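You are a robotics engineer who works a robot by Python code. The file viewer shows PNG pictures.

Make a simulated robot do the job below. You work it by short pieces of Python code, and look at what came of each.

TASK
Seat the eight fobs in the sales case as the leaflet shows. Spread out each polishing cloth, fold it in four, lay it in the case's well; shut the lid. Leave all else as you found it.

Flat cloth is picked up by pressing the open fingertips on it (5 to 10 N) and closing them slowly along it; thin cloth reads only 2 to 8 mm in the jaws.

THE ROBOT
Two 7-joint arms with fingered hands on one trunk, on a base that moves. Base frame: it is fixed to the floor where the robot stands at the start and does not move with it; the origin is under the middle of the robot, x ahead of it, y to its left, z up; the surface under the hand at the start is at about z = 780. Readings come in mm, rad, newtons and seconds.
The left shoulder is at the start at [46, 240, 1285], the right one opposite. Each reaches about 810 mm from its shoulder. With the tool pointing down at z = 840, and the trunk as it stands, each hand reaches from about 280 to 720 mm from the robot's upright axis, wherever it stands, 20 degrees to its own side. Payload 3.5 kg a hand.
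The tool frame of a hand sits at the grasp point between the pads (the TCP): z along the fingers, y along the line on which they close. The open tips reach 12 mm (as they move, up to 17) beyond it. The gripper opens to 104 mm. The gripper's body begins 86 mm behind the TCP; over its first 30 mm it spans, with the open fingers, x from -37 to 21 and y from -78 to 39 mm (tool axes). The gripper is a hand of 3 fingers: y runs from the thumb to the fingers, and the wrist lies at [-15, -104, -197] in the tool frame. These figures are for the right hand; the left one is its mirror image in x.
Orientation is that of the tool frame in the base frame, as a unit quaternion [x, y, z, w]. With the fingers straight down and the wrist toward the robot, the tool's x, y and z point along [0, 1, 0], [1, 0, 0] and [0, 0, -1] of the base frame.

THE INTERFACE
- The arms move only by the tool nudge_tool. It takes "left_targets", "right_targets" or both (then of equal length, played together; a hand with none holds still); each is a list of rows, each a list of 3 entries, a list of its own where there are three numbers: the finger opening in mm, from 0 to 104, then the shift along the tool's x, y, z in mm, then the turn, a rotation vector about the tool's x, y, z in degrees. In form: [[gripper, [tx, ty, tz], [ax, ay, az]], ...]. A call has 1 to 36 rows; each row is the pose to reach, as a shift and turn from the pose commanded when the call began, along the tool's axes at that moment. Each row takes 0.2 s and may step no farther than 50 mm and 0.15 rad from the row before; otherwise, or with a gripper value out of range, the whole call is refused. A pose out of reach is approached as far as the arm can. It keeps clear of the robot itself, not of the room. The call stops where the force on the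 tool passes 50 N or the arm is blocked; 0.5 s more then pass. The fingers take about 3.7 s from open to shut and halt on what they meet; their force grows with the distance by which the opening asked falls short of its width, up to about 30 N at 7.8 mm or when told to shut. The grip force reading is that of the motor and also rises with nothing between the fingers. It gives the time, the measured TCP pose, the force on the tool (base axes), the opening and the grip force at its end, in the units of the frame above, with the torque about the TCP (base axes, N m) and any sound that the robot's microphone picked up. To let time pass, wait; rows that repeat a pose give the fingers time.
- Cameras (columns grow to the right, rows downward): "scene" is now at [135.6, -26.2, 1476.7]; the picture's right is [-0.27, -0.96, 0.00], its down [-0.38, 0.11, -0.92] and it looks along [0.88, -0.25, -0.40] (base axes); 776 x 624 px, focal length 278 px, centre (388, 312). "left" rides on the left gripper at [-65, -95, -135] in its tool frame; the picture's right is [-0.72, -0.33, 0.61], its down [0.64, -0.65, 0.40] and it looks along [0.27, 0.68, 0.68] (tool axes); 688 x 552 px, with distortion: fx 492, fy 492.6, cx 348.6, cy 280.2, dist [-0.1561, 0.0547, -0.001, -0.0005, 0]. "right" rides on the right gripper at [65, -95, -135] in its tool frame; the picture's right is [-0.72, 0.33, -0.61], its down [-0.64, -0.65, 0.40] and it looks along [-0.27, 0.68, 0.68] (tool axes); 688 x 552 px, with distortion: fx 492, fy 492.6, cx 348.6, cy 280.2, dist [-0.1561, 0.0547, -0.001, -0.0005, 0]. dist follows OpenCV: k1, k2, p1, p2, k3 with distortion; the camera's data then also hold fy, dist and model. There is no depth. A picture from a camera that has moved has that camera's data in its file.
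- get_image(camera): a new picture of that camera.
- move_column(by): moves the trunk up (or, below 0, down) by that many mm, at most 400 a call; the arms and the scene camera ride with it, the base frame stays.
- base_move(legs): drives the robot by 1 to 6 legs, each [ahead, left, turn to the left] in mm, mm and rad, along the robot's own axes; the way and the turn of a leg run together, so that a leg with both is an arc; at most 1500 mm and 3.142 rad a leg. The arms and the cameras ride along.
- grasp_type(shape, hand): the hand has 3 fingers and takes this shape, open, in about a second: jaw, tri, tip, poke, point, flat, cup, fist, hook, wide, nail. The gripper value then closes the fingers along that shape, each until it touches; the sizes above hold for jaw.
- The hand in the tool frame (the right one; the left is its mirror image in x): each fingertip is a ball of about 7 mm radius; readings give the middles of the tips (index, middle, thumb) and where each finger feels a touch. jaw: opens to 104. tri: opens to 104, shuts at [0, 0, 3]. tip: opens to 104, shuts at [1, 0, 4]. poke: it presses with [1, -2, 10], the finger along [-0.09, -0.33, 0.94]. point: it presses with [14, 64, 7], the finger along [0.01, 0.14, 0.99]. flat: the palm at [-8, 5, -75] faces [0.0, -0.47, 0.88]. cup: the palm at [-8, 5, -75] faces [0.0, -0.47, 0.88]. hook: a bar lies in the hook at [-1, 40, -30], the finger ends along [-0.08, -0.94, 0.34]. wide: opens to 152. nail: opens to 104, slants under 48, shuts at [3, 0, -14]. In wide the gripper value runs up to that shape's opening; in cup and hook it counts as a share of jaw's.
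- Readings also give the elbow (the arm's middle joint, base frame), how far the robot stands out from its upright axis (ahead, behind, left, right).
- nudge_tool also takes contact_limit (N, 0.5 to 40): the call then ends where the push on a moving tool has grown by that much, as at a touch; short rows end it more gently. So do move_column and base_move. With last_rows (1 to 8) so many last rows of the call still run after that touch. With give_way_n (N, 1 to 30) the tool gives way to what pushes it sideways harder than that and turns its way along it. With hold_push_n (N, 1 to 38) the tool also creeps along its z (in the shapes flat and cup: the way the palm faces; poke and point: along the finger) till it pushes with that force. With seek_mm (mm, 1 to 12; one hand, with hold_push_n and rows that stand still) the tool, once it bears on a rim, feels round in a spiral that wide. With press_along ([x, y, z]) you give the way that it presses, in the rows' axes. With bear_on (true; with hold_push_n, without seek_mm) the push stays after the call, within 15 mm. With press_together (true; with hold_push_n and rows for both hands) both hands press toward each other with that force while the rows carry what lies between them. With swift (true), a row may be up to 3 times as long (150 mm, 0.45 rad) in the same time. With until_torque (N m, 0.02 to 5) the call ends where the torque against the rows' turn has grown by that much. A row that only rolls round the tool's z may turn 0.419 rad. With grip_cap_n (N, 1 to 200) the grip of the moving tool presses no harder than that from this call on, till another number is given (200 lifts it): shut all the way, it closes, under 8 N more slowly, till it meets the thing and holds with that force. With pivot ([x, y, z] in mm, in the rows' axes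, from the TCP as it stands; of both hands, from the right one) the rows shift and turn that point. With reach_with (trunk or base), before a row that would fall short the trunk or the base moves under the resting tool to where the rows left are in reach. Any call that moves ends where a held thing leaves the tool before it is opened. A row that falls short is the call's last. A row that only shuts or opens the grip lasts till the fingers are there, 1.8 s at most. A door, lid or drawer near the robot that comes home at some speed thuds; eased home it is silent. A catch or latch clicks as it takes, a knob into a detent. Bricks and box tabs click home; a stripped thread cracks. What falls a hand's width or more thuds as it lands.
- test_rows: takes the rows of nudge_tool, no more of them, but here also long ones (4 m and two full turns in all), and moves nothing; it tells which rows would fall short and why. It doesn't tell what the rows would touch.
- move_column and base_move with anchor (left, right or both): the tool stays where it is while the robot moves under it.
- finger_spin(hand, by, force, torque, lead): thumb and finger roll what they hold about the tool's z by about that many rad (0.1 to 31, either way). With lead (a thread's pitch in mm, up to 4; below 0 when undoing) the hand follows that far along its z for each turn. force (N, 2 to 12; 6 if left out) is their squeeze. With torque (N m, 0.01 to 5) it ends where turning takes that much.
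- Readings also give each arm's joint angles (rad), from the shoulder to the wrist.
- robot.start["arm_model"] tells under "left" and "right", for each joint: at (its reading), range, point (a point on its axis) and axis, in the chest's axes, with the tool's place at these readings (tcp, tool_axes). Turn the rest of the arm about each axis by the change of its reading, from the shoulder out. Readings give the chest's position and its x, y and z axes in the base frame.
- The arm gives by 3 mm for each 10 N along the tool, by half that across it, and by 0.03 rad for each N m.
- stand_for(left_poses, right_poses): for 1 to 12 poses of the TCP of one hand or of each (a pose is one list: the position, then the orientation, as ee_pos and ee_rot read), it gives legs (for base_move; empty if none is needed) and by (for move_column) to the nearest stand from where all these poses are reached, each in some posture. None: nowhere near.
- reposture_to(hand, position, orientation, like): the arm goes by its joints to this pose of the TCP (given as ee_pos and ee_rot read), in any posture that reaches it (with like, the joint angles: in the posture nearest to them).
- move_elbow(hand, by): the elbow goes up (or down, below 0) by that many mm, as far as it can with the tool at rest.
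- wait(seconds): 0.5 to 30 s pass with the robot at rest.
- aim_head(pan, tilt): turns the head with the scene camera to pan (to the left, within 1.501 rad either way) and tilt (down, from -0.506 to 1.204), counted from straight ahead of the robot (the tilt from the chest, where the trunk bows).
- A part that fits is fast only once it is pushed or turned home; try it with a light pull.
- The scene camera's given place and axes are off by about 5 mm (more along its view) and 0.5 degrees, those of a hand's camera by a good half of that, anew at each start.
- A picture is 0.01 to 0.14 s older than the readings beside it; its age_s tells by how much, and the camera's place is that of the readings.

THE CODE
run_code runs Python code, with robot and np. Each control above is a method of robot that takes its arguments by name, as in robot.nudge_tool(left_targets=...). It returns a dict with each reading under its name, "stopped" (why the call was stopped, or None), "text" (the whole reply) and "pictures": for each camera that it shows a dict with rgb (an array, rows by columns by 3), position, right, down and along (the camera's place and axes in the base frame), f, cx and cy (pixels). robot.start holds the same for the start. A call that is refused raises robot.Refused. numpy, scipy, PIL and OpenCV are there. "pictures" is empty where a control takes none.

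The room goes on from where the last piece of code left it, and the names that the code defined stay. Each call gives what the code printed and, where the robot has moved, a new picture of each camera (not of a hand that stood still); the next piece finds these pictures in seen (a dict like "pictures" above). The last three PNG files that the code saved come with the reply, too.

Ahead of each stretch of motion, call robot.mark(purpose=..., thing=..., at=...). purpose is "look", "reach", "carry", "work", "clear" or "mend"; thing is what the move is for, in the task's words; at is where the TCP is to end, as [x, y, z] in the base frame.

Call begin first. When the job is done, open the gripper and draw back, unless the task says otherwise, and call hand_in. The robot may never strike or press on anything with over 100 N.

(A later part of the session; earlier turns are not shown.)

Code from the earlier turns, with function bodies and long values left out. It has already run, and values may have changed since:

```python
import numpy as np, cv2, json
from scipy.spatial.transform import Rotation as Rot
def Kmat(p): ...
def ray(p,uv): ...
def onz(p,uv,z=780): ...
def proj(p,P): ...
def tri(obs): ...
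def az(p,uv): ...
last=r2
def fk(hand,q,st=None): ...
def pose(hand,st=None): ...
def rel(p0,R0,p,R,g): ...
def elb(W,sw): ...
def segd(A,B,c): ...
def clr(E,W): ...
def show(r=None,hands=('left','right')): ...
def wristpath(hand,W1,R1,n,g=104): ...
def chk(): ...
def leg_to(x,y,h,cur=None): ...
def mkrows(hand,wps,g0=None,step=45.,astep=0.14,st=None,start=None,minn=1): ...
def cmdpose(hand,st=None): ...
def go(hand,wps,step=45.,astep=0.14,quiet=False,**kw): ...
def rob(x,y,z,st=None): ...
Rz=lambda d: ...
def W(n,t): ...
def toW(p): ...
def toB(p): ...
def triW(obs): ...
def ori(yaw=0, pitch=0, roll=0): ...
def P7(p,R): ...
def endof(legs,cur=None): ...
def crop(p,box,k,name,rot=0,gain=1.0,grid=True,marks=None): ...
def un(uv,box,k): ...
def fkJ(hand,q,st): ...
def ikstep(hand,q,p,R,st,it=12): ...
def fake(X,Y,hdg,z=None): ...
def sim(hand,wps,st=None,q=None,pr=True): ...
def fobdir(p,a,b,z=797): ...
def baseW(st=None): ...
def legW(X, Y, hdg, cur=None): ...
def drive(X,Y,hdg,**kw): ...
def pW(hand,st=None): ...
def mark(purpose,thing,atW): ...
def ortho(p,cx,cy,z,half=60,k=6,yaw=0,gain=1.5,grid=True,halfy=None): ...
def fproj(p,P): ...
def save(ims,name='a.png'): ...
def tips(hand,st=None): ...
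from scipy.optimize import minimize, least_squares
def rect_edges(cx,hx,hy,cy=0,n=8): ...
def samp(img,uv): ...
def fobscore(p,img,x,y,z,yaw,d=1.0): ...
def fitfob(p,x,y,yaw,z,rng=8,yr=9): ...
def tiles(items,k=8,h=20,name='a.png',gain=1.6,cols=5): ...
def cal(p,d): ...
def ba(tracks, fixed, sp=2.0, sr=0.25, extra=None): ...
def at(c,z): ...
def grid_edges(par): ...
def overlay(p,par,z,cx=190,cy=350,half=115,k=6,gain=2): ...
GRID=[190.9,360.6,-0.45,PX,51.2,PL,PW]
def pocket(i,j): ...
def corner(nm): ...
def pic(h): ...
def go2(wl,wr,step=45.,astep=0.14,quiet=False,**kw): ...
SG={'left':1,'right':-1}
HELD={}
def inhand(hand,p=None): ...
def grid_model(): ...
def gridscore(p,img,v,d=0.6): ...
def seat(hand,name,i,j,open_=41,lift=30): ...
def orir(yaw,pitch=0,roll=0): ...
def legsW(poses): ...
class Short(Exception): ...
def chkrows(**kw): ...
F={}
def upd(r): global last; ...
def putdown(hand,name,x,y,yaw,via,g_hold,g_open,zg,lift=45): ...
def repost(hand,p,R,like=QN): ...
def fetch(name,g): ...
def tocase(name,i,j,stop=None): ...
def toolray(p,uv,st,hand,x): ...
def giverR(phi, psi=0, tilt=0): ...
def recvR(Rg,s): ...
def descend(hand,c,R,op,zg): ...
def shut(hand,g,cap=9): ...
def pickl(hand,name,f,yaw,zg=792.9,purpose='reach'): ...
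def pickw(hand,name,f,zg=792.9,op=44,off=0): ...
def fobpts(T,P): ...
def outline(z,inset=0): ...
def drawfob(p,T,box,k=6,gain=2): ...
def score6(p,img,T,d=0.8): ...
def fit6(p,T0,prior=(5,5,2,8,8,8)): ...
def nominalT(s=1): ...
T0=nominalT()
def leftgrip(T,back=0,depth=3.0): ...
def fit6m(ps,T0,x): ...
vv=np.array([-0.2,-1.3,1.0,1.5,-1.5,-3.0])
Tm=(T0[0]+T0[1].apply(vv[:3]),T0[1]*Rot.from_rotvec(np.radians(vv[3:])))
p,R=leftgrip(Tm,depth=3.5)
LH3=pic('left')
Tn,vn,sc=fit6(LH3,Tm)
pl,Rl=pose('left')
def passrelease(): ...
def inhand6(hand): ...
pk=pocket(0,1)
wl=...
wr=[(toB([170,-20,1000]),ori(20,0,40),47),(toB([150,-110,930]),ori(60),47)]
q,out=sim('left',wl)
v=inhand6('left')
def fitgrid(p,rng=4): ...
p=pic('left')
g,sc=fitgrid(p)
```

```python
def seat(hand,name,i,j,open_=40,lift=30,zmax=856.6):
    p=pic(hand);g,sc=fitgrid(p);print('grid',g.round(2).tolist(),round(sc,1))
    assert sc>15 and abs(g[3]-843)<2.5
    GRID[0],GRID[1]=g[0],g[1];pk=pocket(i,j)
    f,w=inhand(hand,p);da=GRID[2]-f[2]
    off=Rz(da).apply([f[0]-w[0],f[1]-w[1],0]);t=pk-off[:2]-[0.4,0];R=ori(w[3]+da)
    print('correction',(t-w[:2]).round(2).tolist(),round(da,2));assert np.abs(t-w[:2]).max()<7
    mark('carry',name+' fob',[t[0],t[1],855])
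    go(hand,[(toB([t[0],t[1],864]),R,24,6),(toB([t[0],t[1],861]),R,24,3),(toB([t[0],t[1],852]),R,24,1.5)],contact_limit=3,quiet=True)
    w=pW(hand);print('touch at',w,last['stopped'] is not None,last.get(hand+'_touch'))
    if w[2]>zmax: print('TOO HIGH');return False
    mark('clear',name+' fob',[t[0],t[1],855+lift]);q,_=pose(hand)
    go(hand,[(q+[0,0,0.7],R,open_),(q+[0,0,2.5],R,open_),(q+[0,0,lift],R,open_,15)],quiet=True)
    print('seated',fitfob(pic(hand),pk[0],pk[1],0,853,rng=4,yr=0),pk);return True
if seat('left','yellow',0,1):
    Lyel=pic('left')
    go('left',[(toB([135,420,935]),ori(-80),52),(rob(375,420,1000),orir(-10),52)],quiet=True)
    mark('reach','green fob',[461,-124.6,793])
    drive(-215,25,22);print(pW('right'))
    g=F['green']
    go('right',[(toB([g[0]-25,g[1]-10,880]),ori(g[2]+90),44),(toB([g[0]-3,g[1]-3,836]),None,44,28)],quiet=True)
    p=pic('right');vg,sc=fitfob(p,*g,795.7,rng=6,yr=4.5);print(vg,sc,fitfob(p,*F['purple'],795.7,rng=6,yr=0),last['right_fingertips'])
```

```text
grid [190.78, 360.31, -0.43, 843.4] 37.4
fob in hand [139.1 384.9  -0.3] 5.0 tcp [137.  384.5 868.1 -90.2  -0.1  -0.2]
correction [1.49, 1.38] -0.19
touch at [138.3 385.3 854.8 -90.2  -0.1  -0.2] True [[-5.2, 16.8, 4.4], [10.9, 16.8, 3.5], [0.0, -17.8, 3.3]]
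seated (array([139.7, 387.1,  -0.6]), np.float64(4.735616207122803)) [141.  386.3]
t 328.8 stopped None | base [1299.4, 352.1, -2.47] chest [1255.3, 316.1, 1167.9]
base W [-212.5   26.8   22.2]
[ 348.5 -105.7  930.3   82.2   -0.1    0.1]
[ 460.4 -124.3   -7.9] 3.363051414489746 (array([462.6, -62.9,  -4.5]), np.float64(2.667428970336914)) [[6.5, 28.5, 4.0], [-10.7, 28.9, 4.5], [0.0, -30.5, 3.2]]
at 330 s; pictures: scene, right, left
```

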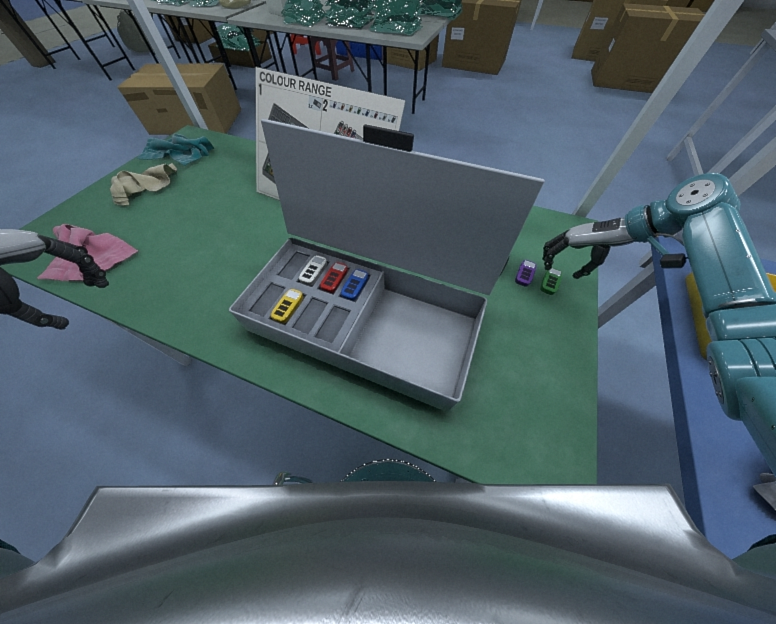

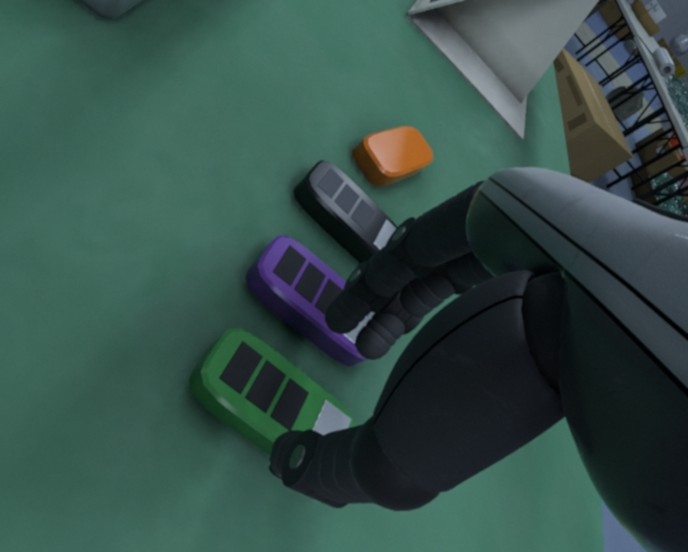

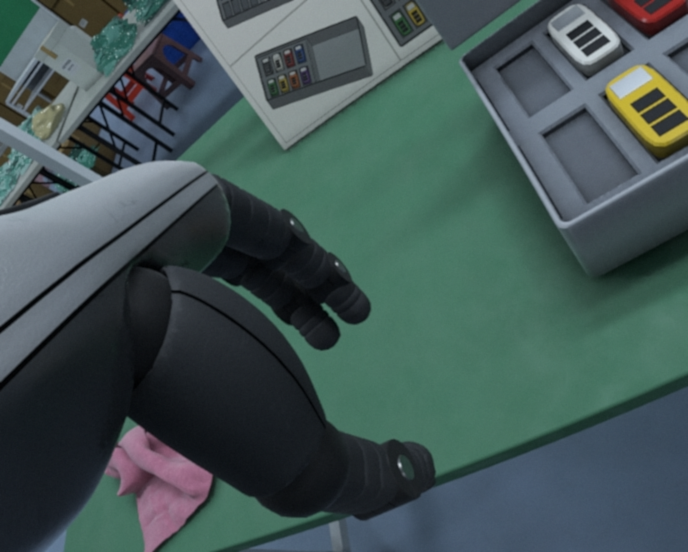

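```python
def tocase(name,i,j,stop=None):
    pk=pocket(i,j);mark('carry',name+' fob',[pk[0],pk[1],856]);w=pW('right')
    wp=[(toB([w[0],w[1],825]),None,24,14),(toB([w[0]-50,min(w[1]-15,-70),865]),None,24,28),(toB([220,-70,900]),ori(85),24,32)]
    wp2=[(toB([min(pk[0],215)-1.5,pk[1]-70,900]),ori(89),24,32),(toB([pk[0]-1.5,pk[1],892]),None,24,28),(toB([pk[0]-1.5,pk[1],869]),None,24,13)]
    if stop is None: go('right',wp+wp2,quiet=True)
    else:
        go('right',wp,quiet=True);drive(*stop);go('right',wp2,quiet=True)
st=fake(-212,160,18)
sim('right',[(toB([204,32,900]),ori(85)),(toB([141,437,858]),ori(89)),(toB([220,-70,900]),ori(85)),(toB([463,-63,793]),ori(83)),(toB([220,-70,900]),ori(85)),(toB([241,437,858]),ori(89)),(toB([220,-70,900]),ori(85)),(toB([484,89,793]),ori(58))],st)
assert pickw('right','green',vg,off=1.5)
tocase('green',0,0,stop=(-212,160,18))
seat('right','green',0,0,open_=39,zmax=860.5)
```

```text
tcp [204.  32. 900.] q [0.17, 0.92, 0.04, 2.33, 1.41, -1.47, -0.48] E [  40. -265.  984.] W [ 210.  -73. 1097.] err 0 0.00
  tcp [141. 437. 858.] q [0.86, -0.13, -0.95, 1.58, 0.61, -1.41, -0.09] E [109.  78. 948.] W [ 154.  332. 1055.] err 0 0.00
  tcp [220. -70. 900.] q [-0.23, 1.04, 0.49, 2.16, 1.67, -1.43, -0.83] E [ -10. -309. 1026.] W [ 226. -175. 1097.] err 0 0.00
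  tcp [463. -63. 793.] q [1.07, 0.67, -0.45, 0.61, 1.41, -1.43, -1.53] E [ 190. -148. 1035.] W [ 465. -168.  990.] err 0 0.00
  tcp [220. -70. 900.] q [-0.38, 1.16, 0.54, 2.16, 1.74, -1.29, -0.85] E [  -8. -324. 1062.] W [ 226. -175. 1097.] err 0 0.00
  tcp [241. 437. 858.] q [1.09, -0.07, -0.96, 1.24, 0.89, -1.22, -0.27] E [ 161.   74. 1000.] W [ 254.  332. 1055.] err 0 0.00
  tcp [220. -70. 900.] q [0.31, 1.89, -0.64, 2.16, 2.33, -0.62, -1.24] E [  37. -319. 1245.] W [ 226. -175. 1097.] err 0 0.00
  tcp [484.  89. 793.] q [0.99, 0.54, -0.61, 1.01, 1.16, -1.06, -0.65] E [ 182. -112. 1001.] W [441.  -8. 990.] err 0 0.00
down [ 459.9 -125.6  793.1   81.8   -0.2    0. ] dFz 0.1 None
shut [ 459.9 -125.6  793.2   81.8   -0.2    0. ] gap 31.5 F [0.5, 0.2, 0.7] [[5.5, 15.6, 3.8], [-10.3, 15.7, 4.5], [0.0, -18.4, 3.2]]
t 337.7 stopped None | base [1340.9, 221.0, -2.551] chest [1291.4, 189.4, 1167.9]
  >> right_touch: [[4.5, 15.3, 4.0], [-11.3, 16.1, 4.1], [0.0, -18.8, 3.0]]
base W [-215.5  164.2   17.5]
grid [190.08, 357.18, -0.32, 842.61] 17.9
fob in hand [140.9 435.3  -0.9] 2.7 tcp [140.1 437.8 868.4  89.   -0.2  -0.1]
correction [-0.6, -0.96] 0.4
touch at [139.4 436.8 862.2  89.4   0.2  -0. ] True [[6.5, 16.5, 3.4], [-10.9, 15.9, 4.0], [0.6, -19.5, 3.4]]
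TOO HIGH
at 343 s; pictures: scene, right, left
```

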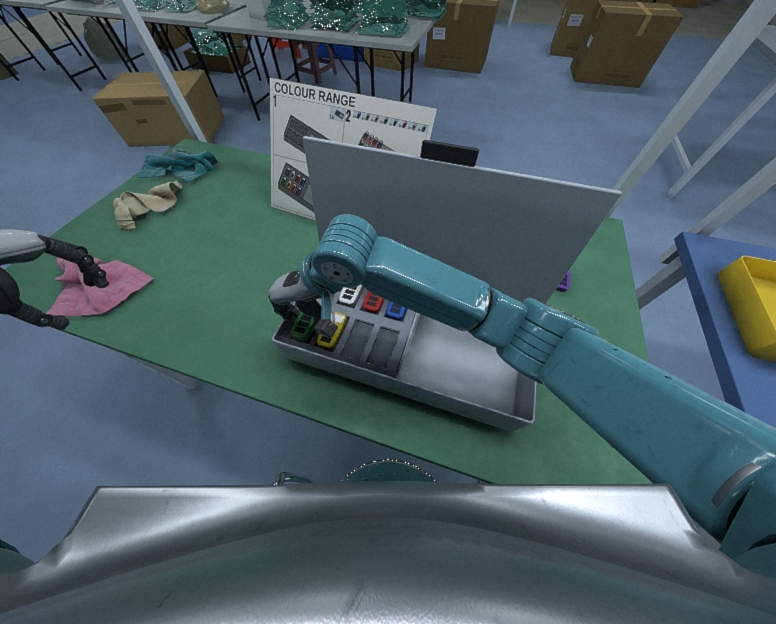

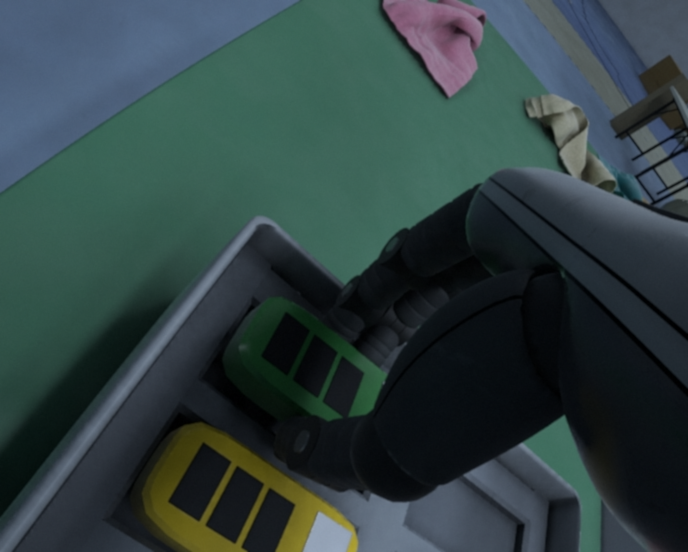

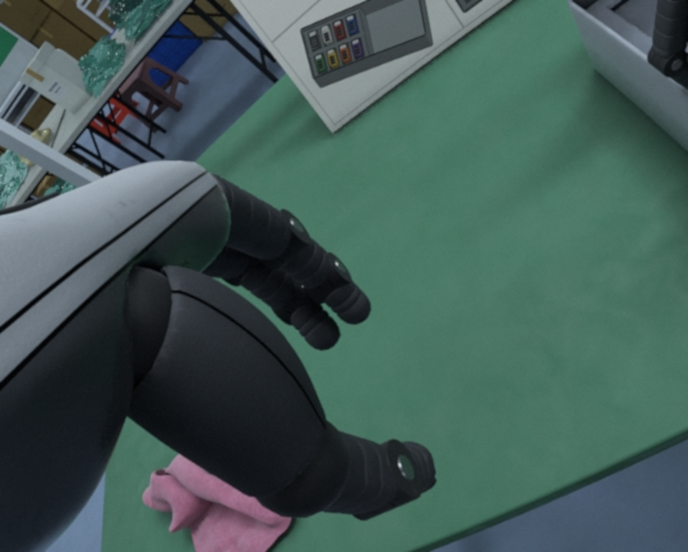

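```python
p=pic('right');g,sc=fitgrid(p);print(g,sc,last['right_wrist_force'],last['right_wrist_torque']);inhand('right',p)
print('yellow',fitfob(p,140,385,0,853,rng=4,yr=0))
save(overlay(p,[g[0],g[1],g[2]]+GRID[3:],g[3],cx=150,cy=420,half=80,k=8,gain=3))
```

```text
[193.  357.   -0.4 843.2] 17.457289946896584 [0.1, 0.9, 1.3] [-0.12, 0.07, -0.06]
fob in hand [140.  434.3  -0.7] 2.7 tcp [139.4 436.8 862.2  89.4   0.2  -0. ]
yellow (array([140.6, 383.9,  -0.6]), np.float64(4.730804443359375))
at 343 s; pictures: a.png
```

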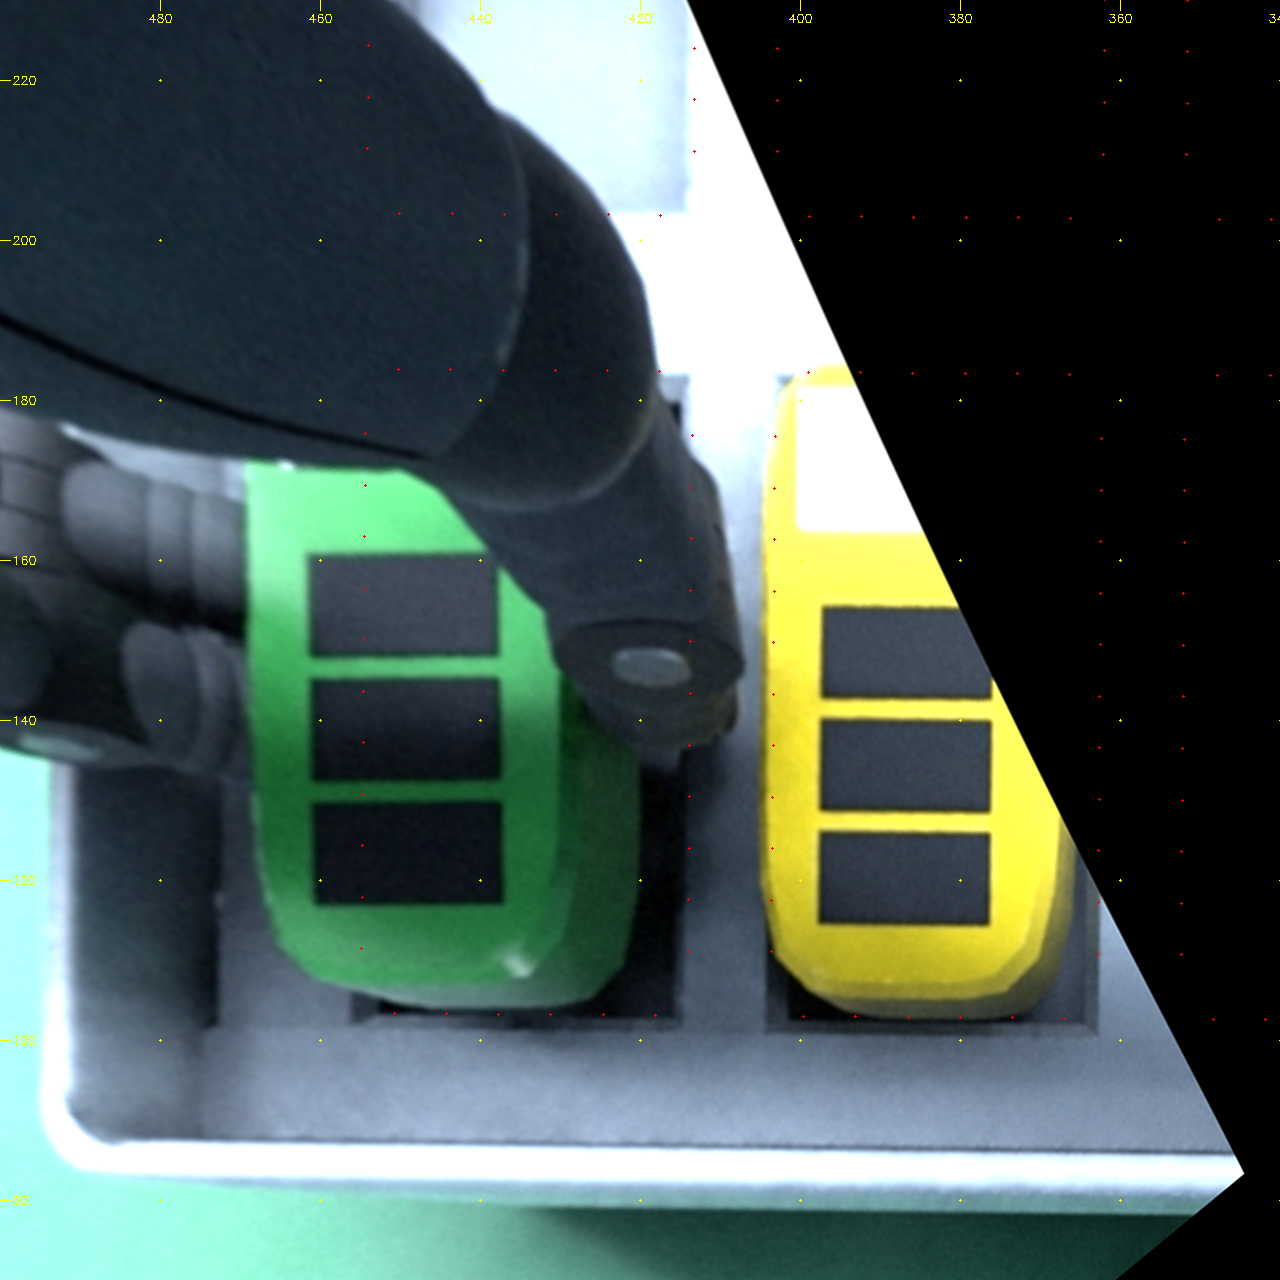

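```python
GRID[0],GRID[1]=191.6,358.3
def leanseat(name,t,yaw,pk):
    R=ori(yaw,6);w=pW('right')
    go('right',[(toB([t[0],t[1],862.5]),R,24,4),(toB([t[0],t[1],853]),R,24,1.5)],contact_limit=3,quiet=True)
    w=pW('right');print('touch',w,last.get('right_touch'))
    if w[2]>860.5: return False
    mark('clear',name+' fob',[t[0],t[1],890]);q,_=pose('right')
    go('right',[(q+[0,0,0.7],R,39),(q+[0,0,2.5],R,39),(q+[0,0,32],R,39,12)],quiet=True)
    print('seated',fitfob(pic('right'),pk[0],pk[1],0,853,rng=4,yr=0),pk);return True
leanseat('green',(141.0,437.1),89.6,pocket(0,0))
```

```text
touch [141.2 436.5 858.6  89.4   5.9  -0.1] [[5.5, 15.6, 3.8], [-12.4, 15.8, 4.0], [0.2, -18.7, 4.1]]
seated (array([141.4, 434.2,  -0.9]), np.float64(3.0047574043273926)) [142.2 435.5]
at 346 s; pictures: scene, right
```

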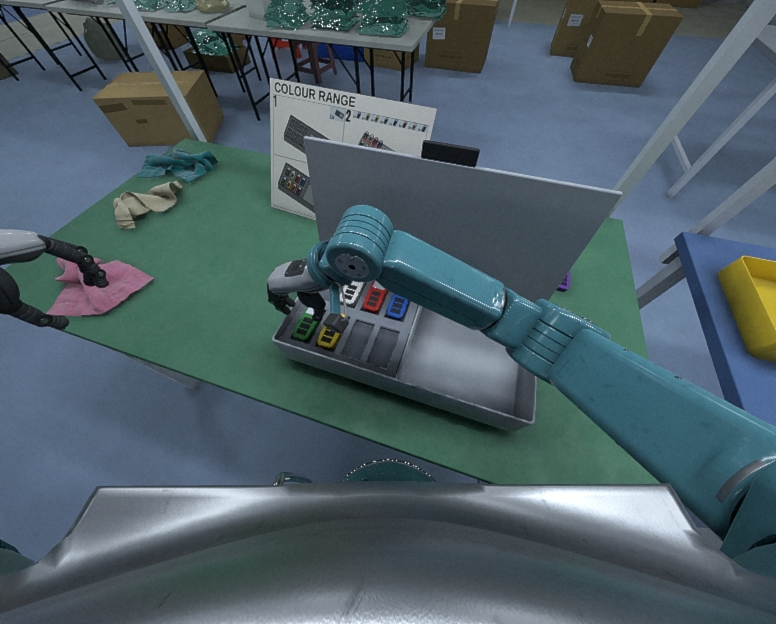

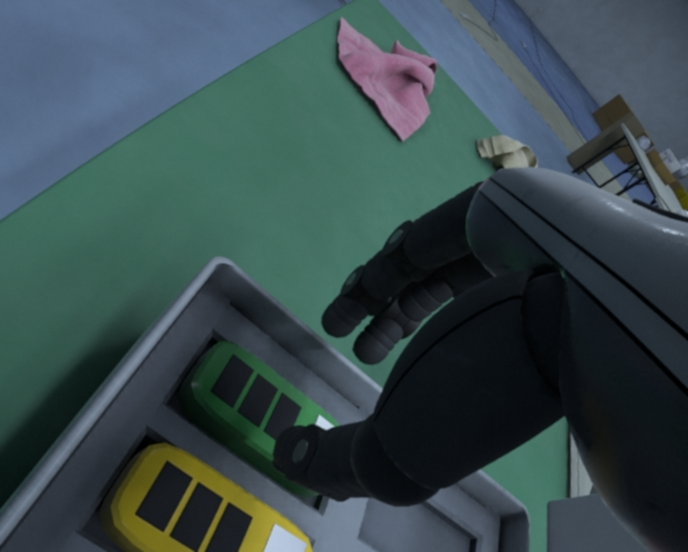

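```python
def fetch(name,g,off=1.5,op=44):
    mark('reach',name+' fob',[g[0],g[1],793]);w=pW('right')
    wp=[(toB([min(w[0],215),w[1]-30,915]),ori(88),op),(toB([225,-75,905]),ori(g[2]+90),op),(toB([g[0]-45,min(g[1]-10,-75),875]),None,op),(toB([g[0]-3,g[1]-3,836]),None,op,28)]
    c=chkrows(right_targets=mkrows('right',wp));assert c==['every row is in reach'],c
    go('right',wp,quiet=True);print(last['right_joint angles'],toW(last['right_elbow']))
    v,sc=fitfob(pic('right'),*g,795.7,rng=6,yr=4.5);print(name,v,sc);assert sc>2.0
    assert pickw('right',name,v,off=off,op=op)
fetch('purple',(463,-64,-7))
tocase('purple',0,3)
seat('right','purple',0,3)
print(last['right_joint angles'],toW(last['right_elbow']))
```

```text
[1.121, 0.771, -0.623, 0.744, 1.569, -1.443, -1.419] [ 183.5 -170.2 1053. ]
purple [463.3 -61.   -3.9] 3.51564884185791
down [461.6 -61.7 793.1  86.1  -0.1   0.4] dFz 0.4 None
shut [461.3 -62.1 793.1  86.   -0.2   0.5] gap 29.4 F [0.1, 0.2, 0.6] [[5.9, 17.1, 4.9], [-10.9, 16.8, 3.6], [0.0, -17.9, 2.0]]
grid [191.34, 357.46, -0.71, 844.03] 33.9
fob in hand [140.1 278.4  -0.1] 3.1 tcp [138.2 281.1 867.4  89.3   0.3  -0. ]
correction [0.22, 2.7] -0.32
touch at [138.6 283.1 856.1  88.8  -0.2  -0.3] True [[5.8, 16.0, 5.1], [-10.5, 15.6, 4.1], [0.1, -19.8, 2.7]]
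seated (array([138.5, 281.7,  -1.1]), np.float64(3.8963751792907715)) [140.7 281.1]
[0.84, 0.368, -0.927, 2.175, 0.869, -1.499, 0.07] [145.2 -66.3 948. ]
at 362 s; pictures: scene, right
```

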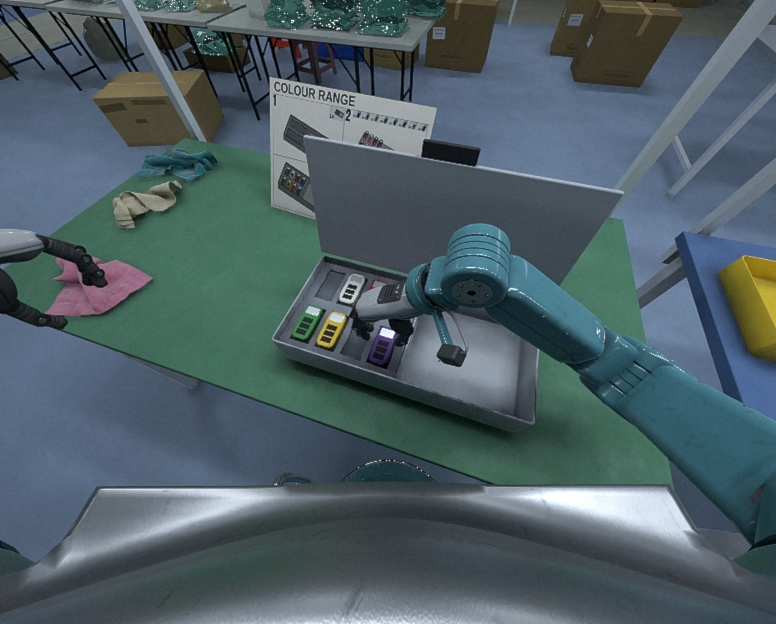

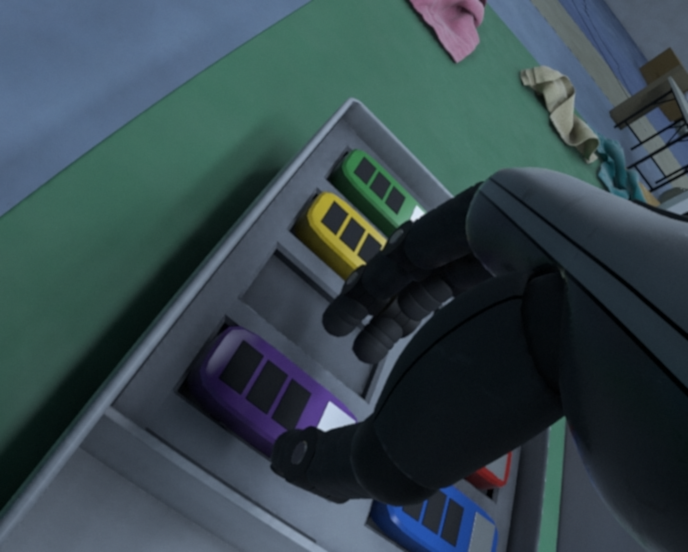

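```python
fetch('black',(465,-2,-8),off=1.0,op=46)
tocase('black',1,0)
p=pic('right');g,sc=fitgrid(p);print(g,sc);f,w=inhand('right',p)
print(last['right_joint angles'],toW(last['right_elbow']))
save(overlay(p,[g[0],g[1],g[2]]+GRID[3:],g[3],cx=215,cy=420,half=85,k=8,gain=2.5))
```

```text
[1.073, 0.677, -0.532, 0.874, 1.436, -1.417, -1.246] [ 185.9 -148.  1033. ]
black [466.5   4.3  -7.8] 4.493191242218018
down [464.9   3.3 793.3  82.4  -0.1  -0.2] dFz 2.2 [[10.1, 31.8, 11.8], None, None]
shut [464.9   3.2 793.1  82.4  -0.2  -0.2] gap 30.4 F [-0.3, 0.1, 1.6] [[7.3, 19.8, 6.1], [-11.6, 16.9, 4.2], [0.6, -18.7, 2.9]]
[190.2 357.4  -0.7 843. ] 24.824411977526495
fob in hand [240.6 431.2  -2.5] 3.0 tcp [240.9 434.6 869.   89.1   0.    0.1]
[1.225, 0.007, -1.141, 1.269, 1.058, -1.136, -0.176] [ 182.8   62.3 1027. ]
at 378 s; pictures: scene, right, a.png
```

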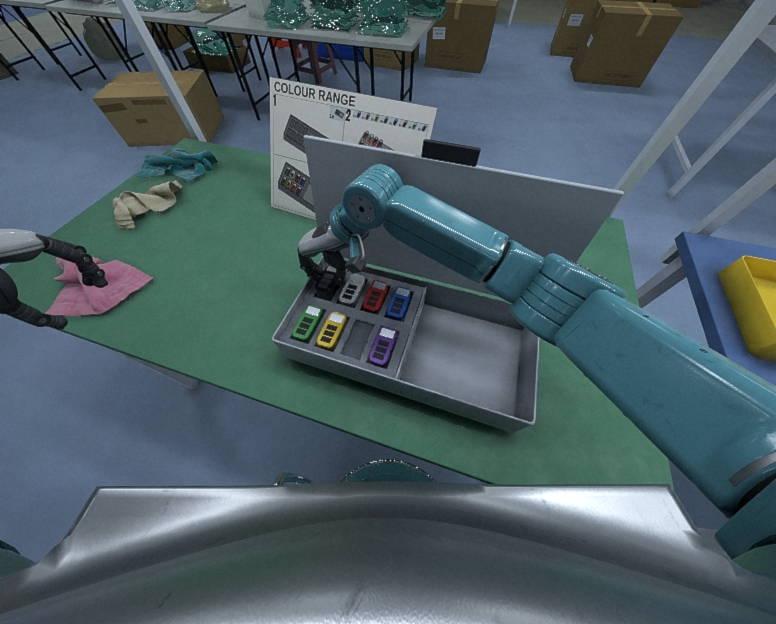

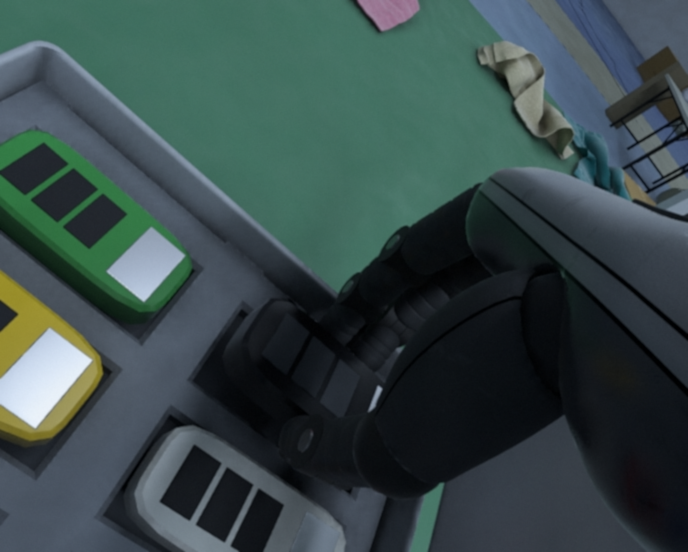

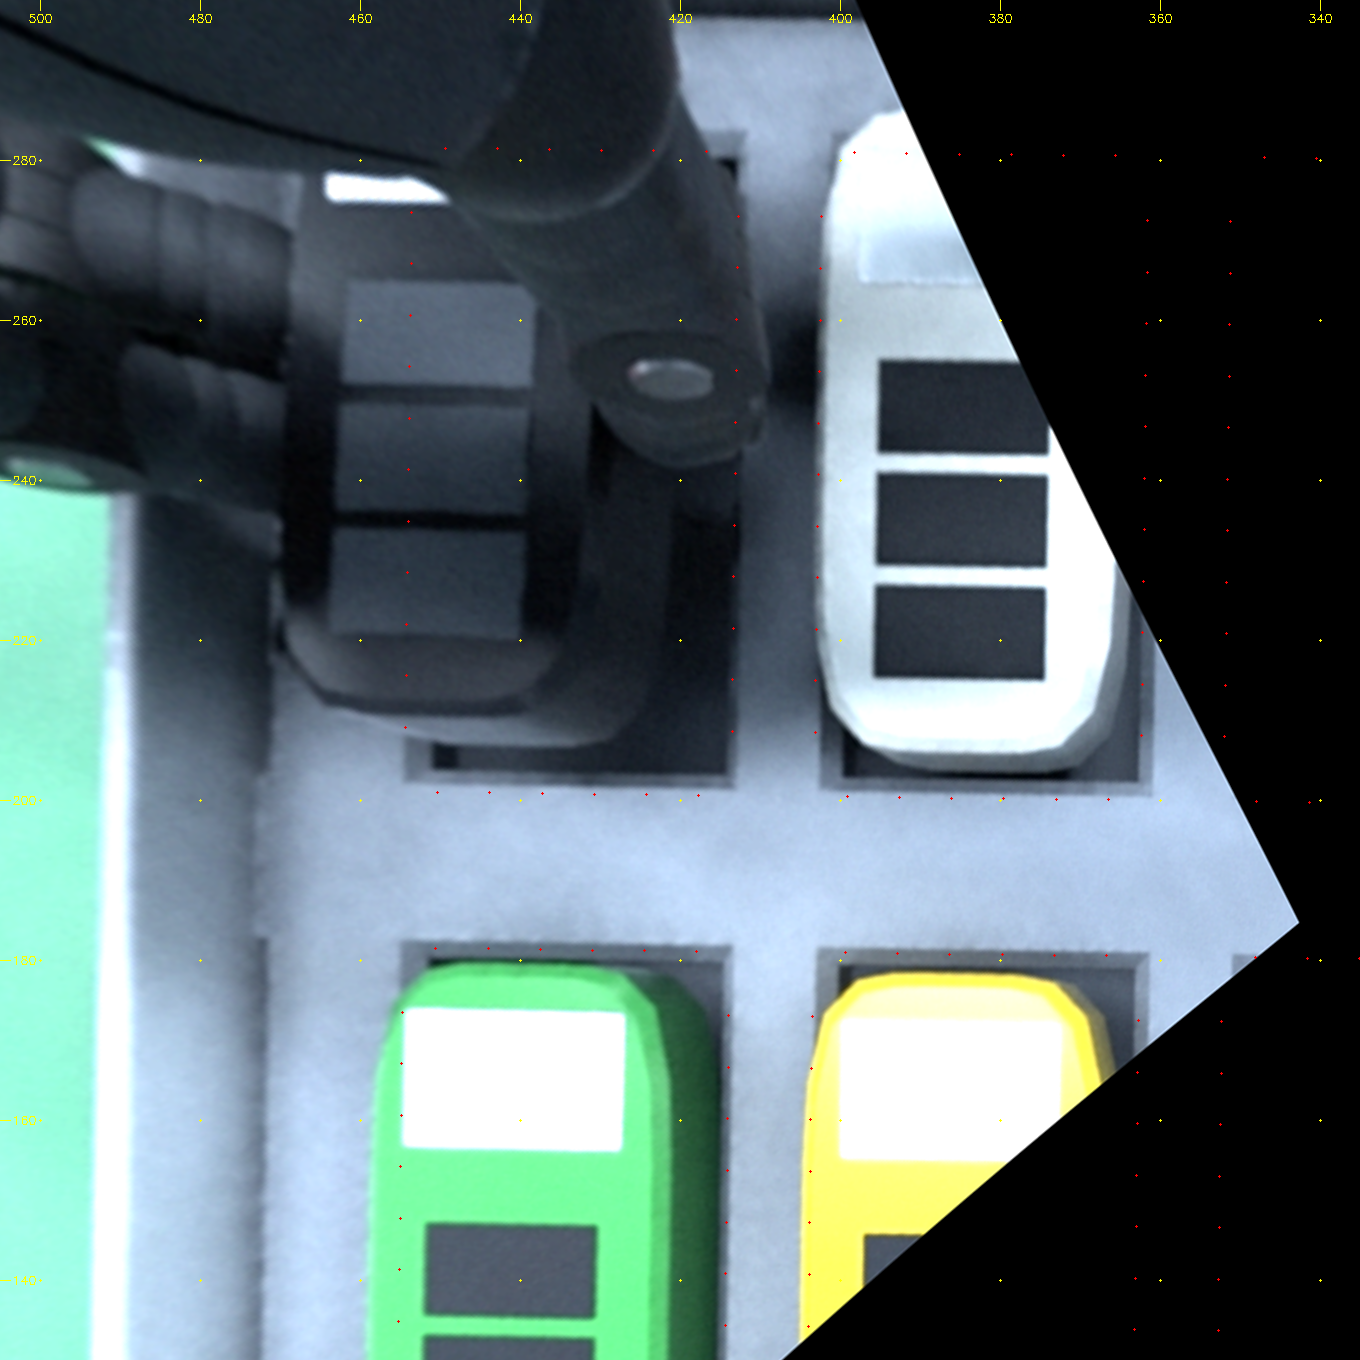

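```python
GRID[0],GRID[1]=191.5,357.0
if leanseat('black',(242.0,435.7),90.7,pocket(1,0)):
    Rblk=pic('right')
    mark('mend','orange fob',[484,89,793])
    wp=[(toB([215,400,920]),ori(88),92),(toB([225,-75,905]),ori(75),92),(toB([440,-70,880]),ori(62),92),(toB([482,80,838]),ori(58),92,35)]
    q,out=sim('right',wp)
    E=np.array([335,24.]);print('lid edge: forearm',min(segd(o[0][3],o[0][5],E) for o in out[12:]),'camera',min(np.linalg.norm((o[1]+o[2].apply([65,-95,-135]))[:2]-[315,24]) for o in out[12:]))
```

```text
touch [242.4 435.2 859.   90.4   6.2   0.1] [[5.8, 17.4, 4.7], [-11.3, 17.1, 3.7], [-1.6, -17.6, 3.0]]
seated (array([242.1, 431.7,  -2.2]), np.float64(2.5095388889312744)) [242.1 433.4]
  tcp [215. 400. 920.] q [1.26, 0.13, -1.13, 1.58, 1.06, -1.26, 0.03] E [ 200.   28. 1038.] W [ 226.  295. 1117.] err 0 0.00
  tcp [225. -75. 905.] q [0.72, 1.84, -0.95, 2.19, 2.1, -0.64, -0.93] E [   8. -330. 1221.] W [ 213. -180. 1102.] err 0 0.00
  tcp [440. -70. 880.] q [0.99, 1.09, -0.74, 1.31, 1.66, -1.14, -0.78] E [ 136. -248. 1072.] W [ 404. -169. 1077.] err 0 0.00
  tcp [482.  80. 838.] q [1.14, 0.69, -0.89, 1.12, 1.36, -1.03, -0.53] E [ 191. -145. 1041.] W [ 439.  -17. 1035.] err 0 0.00
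lid edge: forearm 83.8867643009496 camera 57.959172095959346
at 381 s; pictures: scene, right
```

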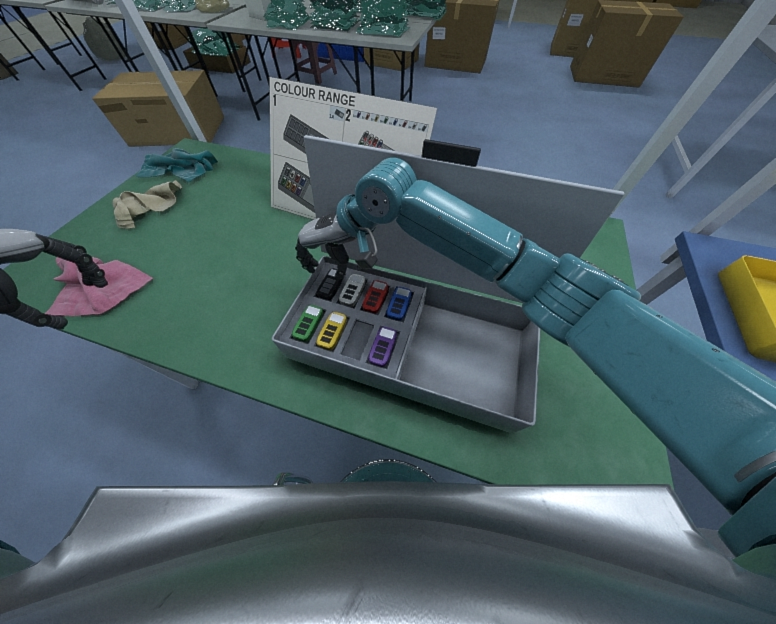

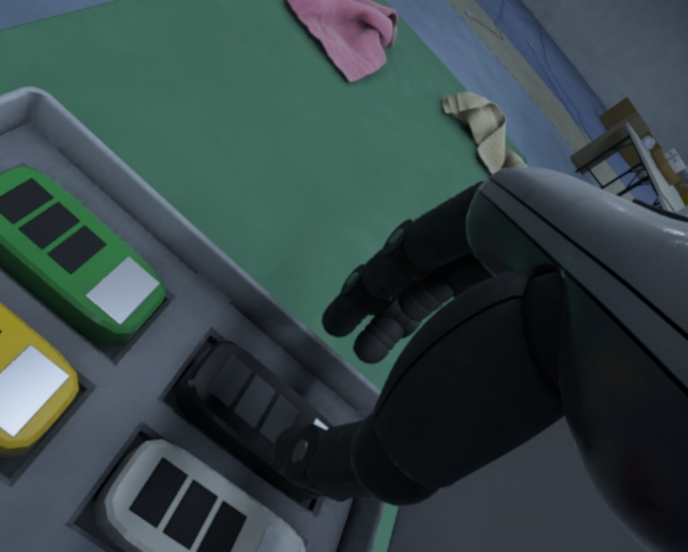

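```python
wp=[(toB([215,400,920]),ori(88),92),(toB([225,-75,905]),ori(75),92),(toB([445,-70,870]),ori(64),92),(toB([484,80,830]),ori(61),92,35)]
print(chkrows(right_targets=mkrows('right',wp)))
go('right',wp);print(toW(last['right_elbow']))
save(ortho(pic('right'),484,89,795.7,60,6,yaw=58))
```

```text
['every row is in reach']
t 386.1 stopped None | base [1341.1, 220.5, -2.551] chest [1291.0, 189.3, 1166.5]
right [645.8, 105.2, 828.7] [0.994, -0.111, 0.003, 0.0] F [0.0, 0.4, 0.2] gap 94.5 gf 0.0 q [1.173, 0.677, -0.946, 1.031, 1.454, -1.011, -0.644] el [862.0, 396.0, 1045.0]
  >> right joints allow a turn about the tool's z of: [2.443, -0.349]
[ 195.  -138.1 1045. ]
at 386 s; pictures: scene, right, a.png
```

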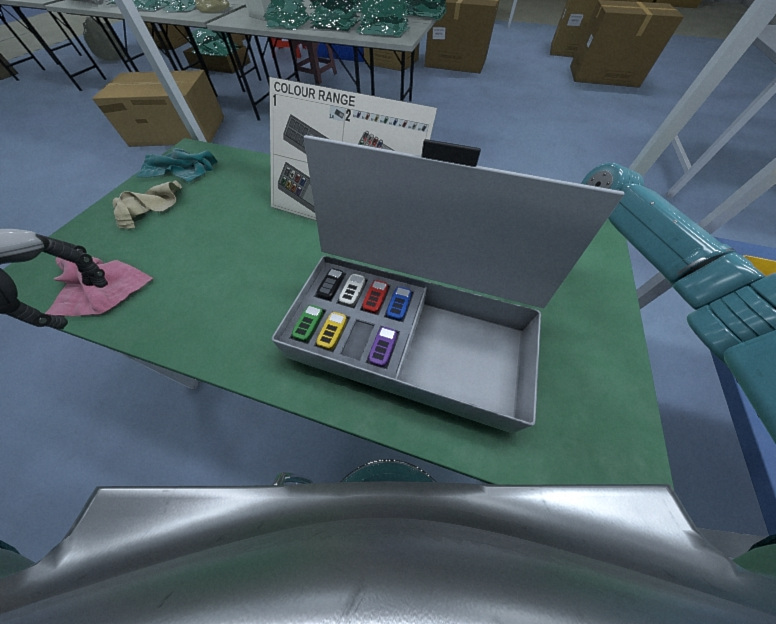

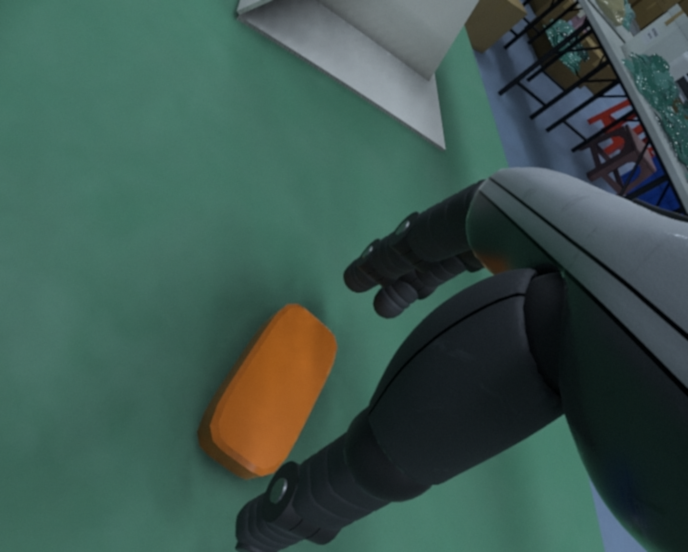

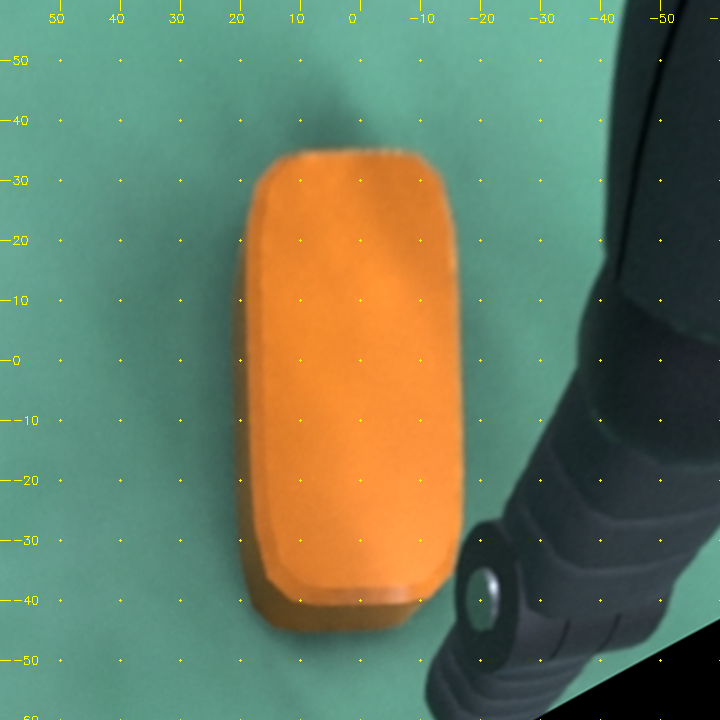

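```python
assert pickl('right','orange',[482.7,87.5],59.5,purpose='mend')
w=pW('right');mark('mend','orange fob, to be turned over',[185,175,1055])
wp=[(toB([w[0],w[1]-3,820]),None,64,14),(toB([445,-70,860]),ori(62),64,28),(toB([250,-80,900]),ori(55),64,28)]
assert chkrows(right_targets=mkrows('right',wp))==['every row is in reach']
go('right',wp,quiet=True)
drive(-320,230,0);print(pW('right'),last['right_joint angles'])
H=np.array([185,175,1045.]);Rg=giverR(-10);Rr=recvR(Rg,-1);zl=Rr.apply([0,0,1])
wr=[(toB([165,60,935]),ori(15,0,15),64,28),(toB(H),Rg,64,28)]
wl=[(toB([160,480,1040]),ori(-5,0,-40),52),(toB(H)-zl*70,Rr,52)]
print(chkrows(left_targets=mkrows('left',wl,astep=.12)),chkrows(right_targets=mkrows('right',wr,astep=.12)))
q,out=sim('left',wl);print('lowest wrist',min(o[0][5][2] for o in out))
q,out=sim('right',wr);print('lowest wrist',min(o[0][5][2] for o in out))
```

```text
down [480.8  89.5 792.7  59.5   0.5  -0.1] dFz 1.9 [None, [-8.1, 55.4, 11.7], None]
shut [480.6  89.2 792.6  59.5   0.4  -0.1] gap 72.1 F [0.4, -0.2, 2.4] [[4.8, 37.0, 4.1], [-9.1, 38.9, 7.6], [-0.3, -37.1, 3.3]]
t 394.7 stopped None | base [1460.8, 191.3, -2.858] chest [1402.9, 172.0, 1167.0]
  >> right_touch: [[4.5, 36.9, 3.2], [-11.0, 36.2, 3.6], [0.0, -38.3, 2.7]]
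base W [-322.3  226.4   -0.1]
[  50.3 -143.5  900.7   37.5   -0.     0. ] [0.707, 1.847, -0.965, 2.229, 1.742, -0.483, -0.342]
['every row is in reach'] ['every row is in reach']
  tcp [ 160.  480. 1040.] q [0.78, 1.3, -0.41, 2.06, 1.65, -0.97, 0.74] E [-167.  756. 1103.] W [  68.  627. 1181.] err 0 0.00
  tcp [ 185.  245. 1045.] q [1.08, 0.6, -0.74, 1.85, 1.56, -1.24, 2.43] E [ -23.  623. 1022.] W [ 152.  442. 1145.] err 0 0.00
lowest wrist 1145.2709961530363
  tcp [165.  60. 935.] q [0.94, 0.91, -0.76, 2.16, 0.98, -1.28, 0.82] E [ -86. -238. 1036.] W [  81.  -30. 1122.] err 0 0.00
  tcp [ 185.  175. 1045.] q [0.49, 0.62, -0.49, 2.01, 1.53, -0.35, 0.71] E [-135. -177.  933.] W [  85.  -22. 1012.] err 0 0.00
lowest wrist 1012.0365047301085
at 395 s; pictures: scene, right, left
```

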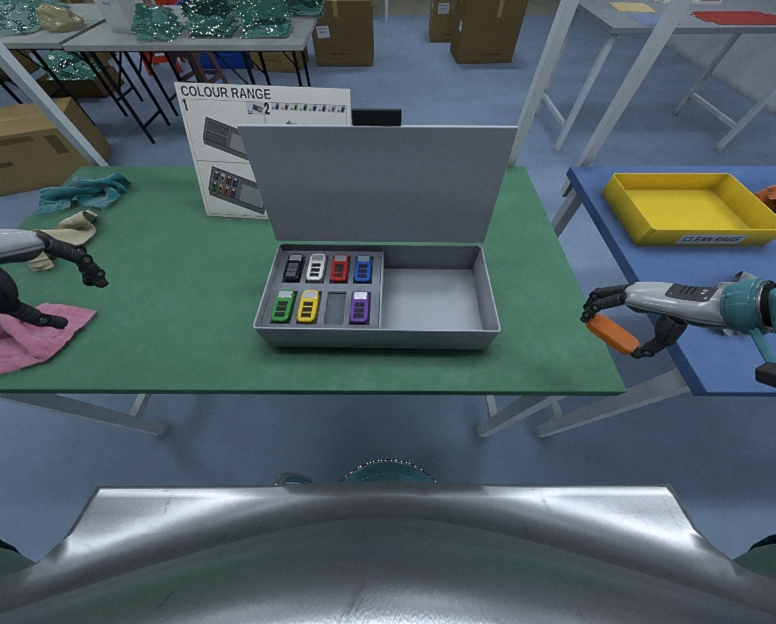

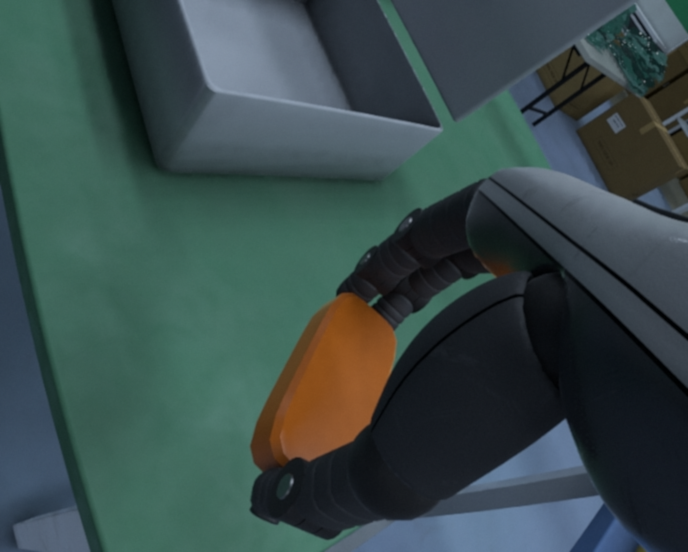

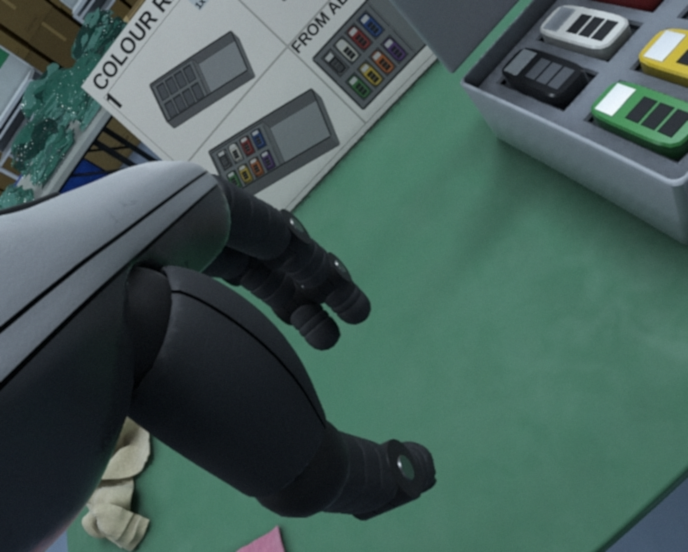

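```python
wl=[(toB([150,380,1045]),ori(-10,0,-70),52)]
print(chkrows(left_targets=mkrows('left',wl,astep=.12)))
go2(wl,wr,astep=0.12)
```

```text
['every row is in reach']
t 399.1 stopped None | base [1460.9, 191.2, -2.858] chest [1403.0, 171.7, 1167.2]
left [1050.8, -89.0, 1045.0] [0.609, -0.548, -0.428, -0.383] F [-1.4, 0.1, 0.1] gap 51.4 gf 0.0 q [0.777, 1.19, -0.672, 2.056, 2.039, -0.546, 0.574] el [1440.0, -353.0, 1072.0]
right [959.1, 98.1, 1045.3] [0.6, -0.374, 0.526, 0.472] F [-0.6, 1.7, 2.0] gap 71.0 gf 9.1 q [0.518, 0.66, -0.531, 2.011, 1.557, -0.304, 0.71] el [1162.0, 533.0, 941.0]
  >> right_touch: [[4.4, 37.1, 3.6], [-10.0, 37.5, 4.3], [0.2, -38.0, 3.5]]
  >> left joints allow a turn about the tool's z of: [3.142, -2.967]
  >> right joints allow a turn about the tool's z of: [0.0, 0.0]
at 399 s; pictures: scene, right, left
```

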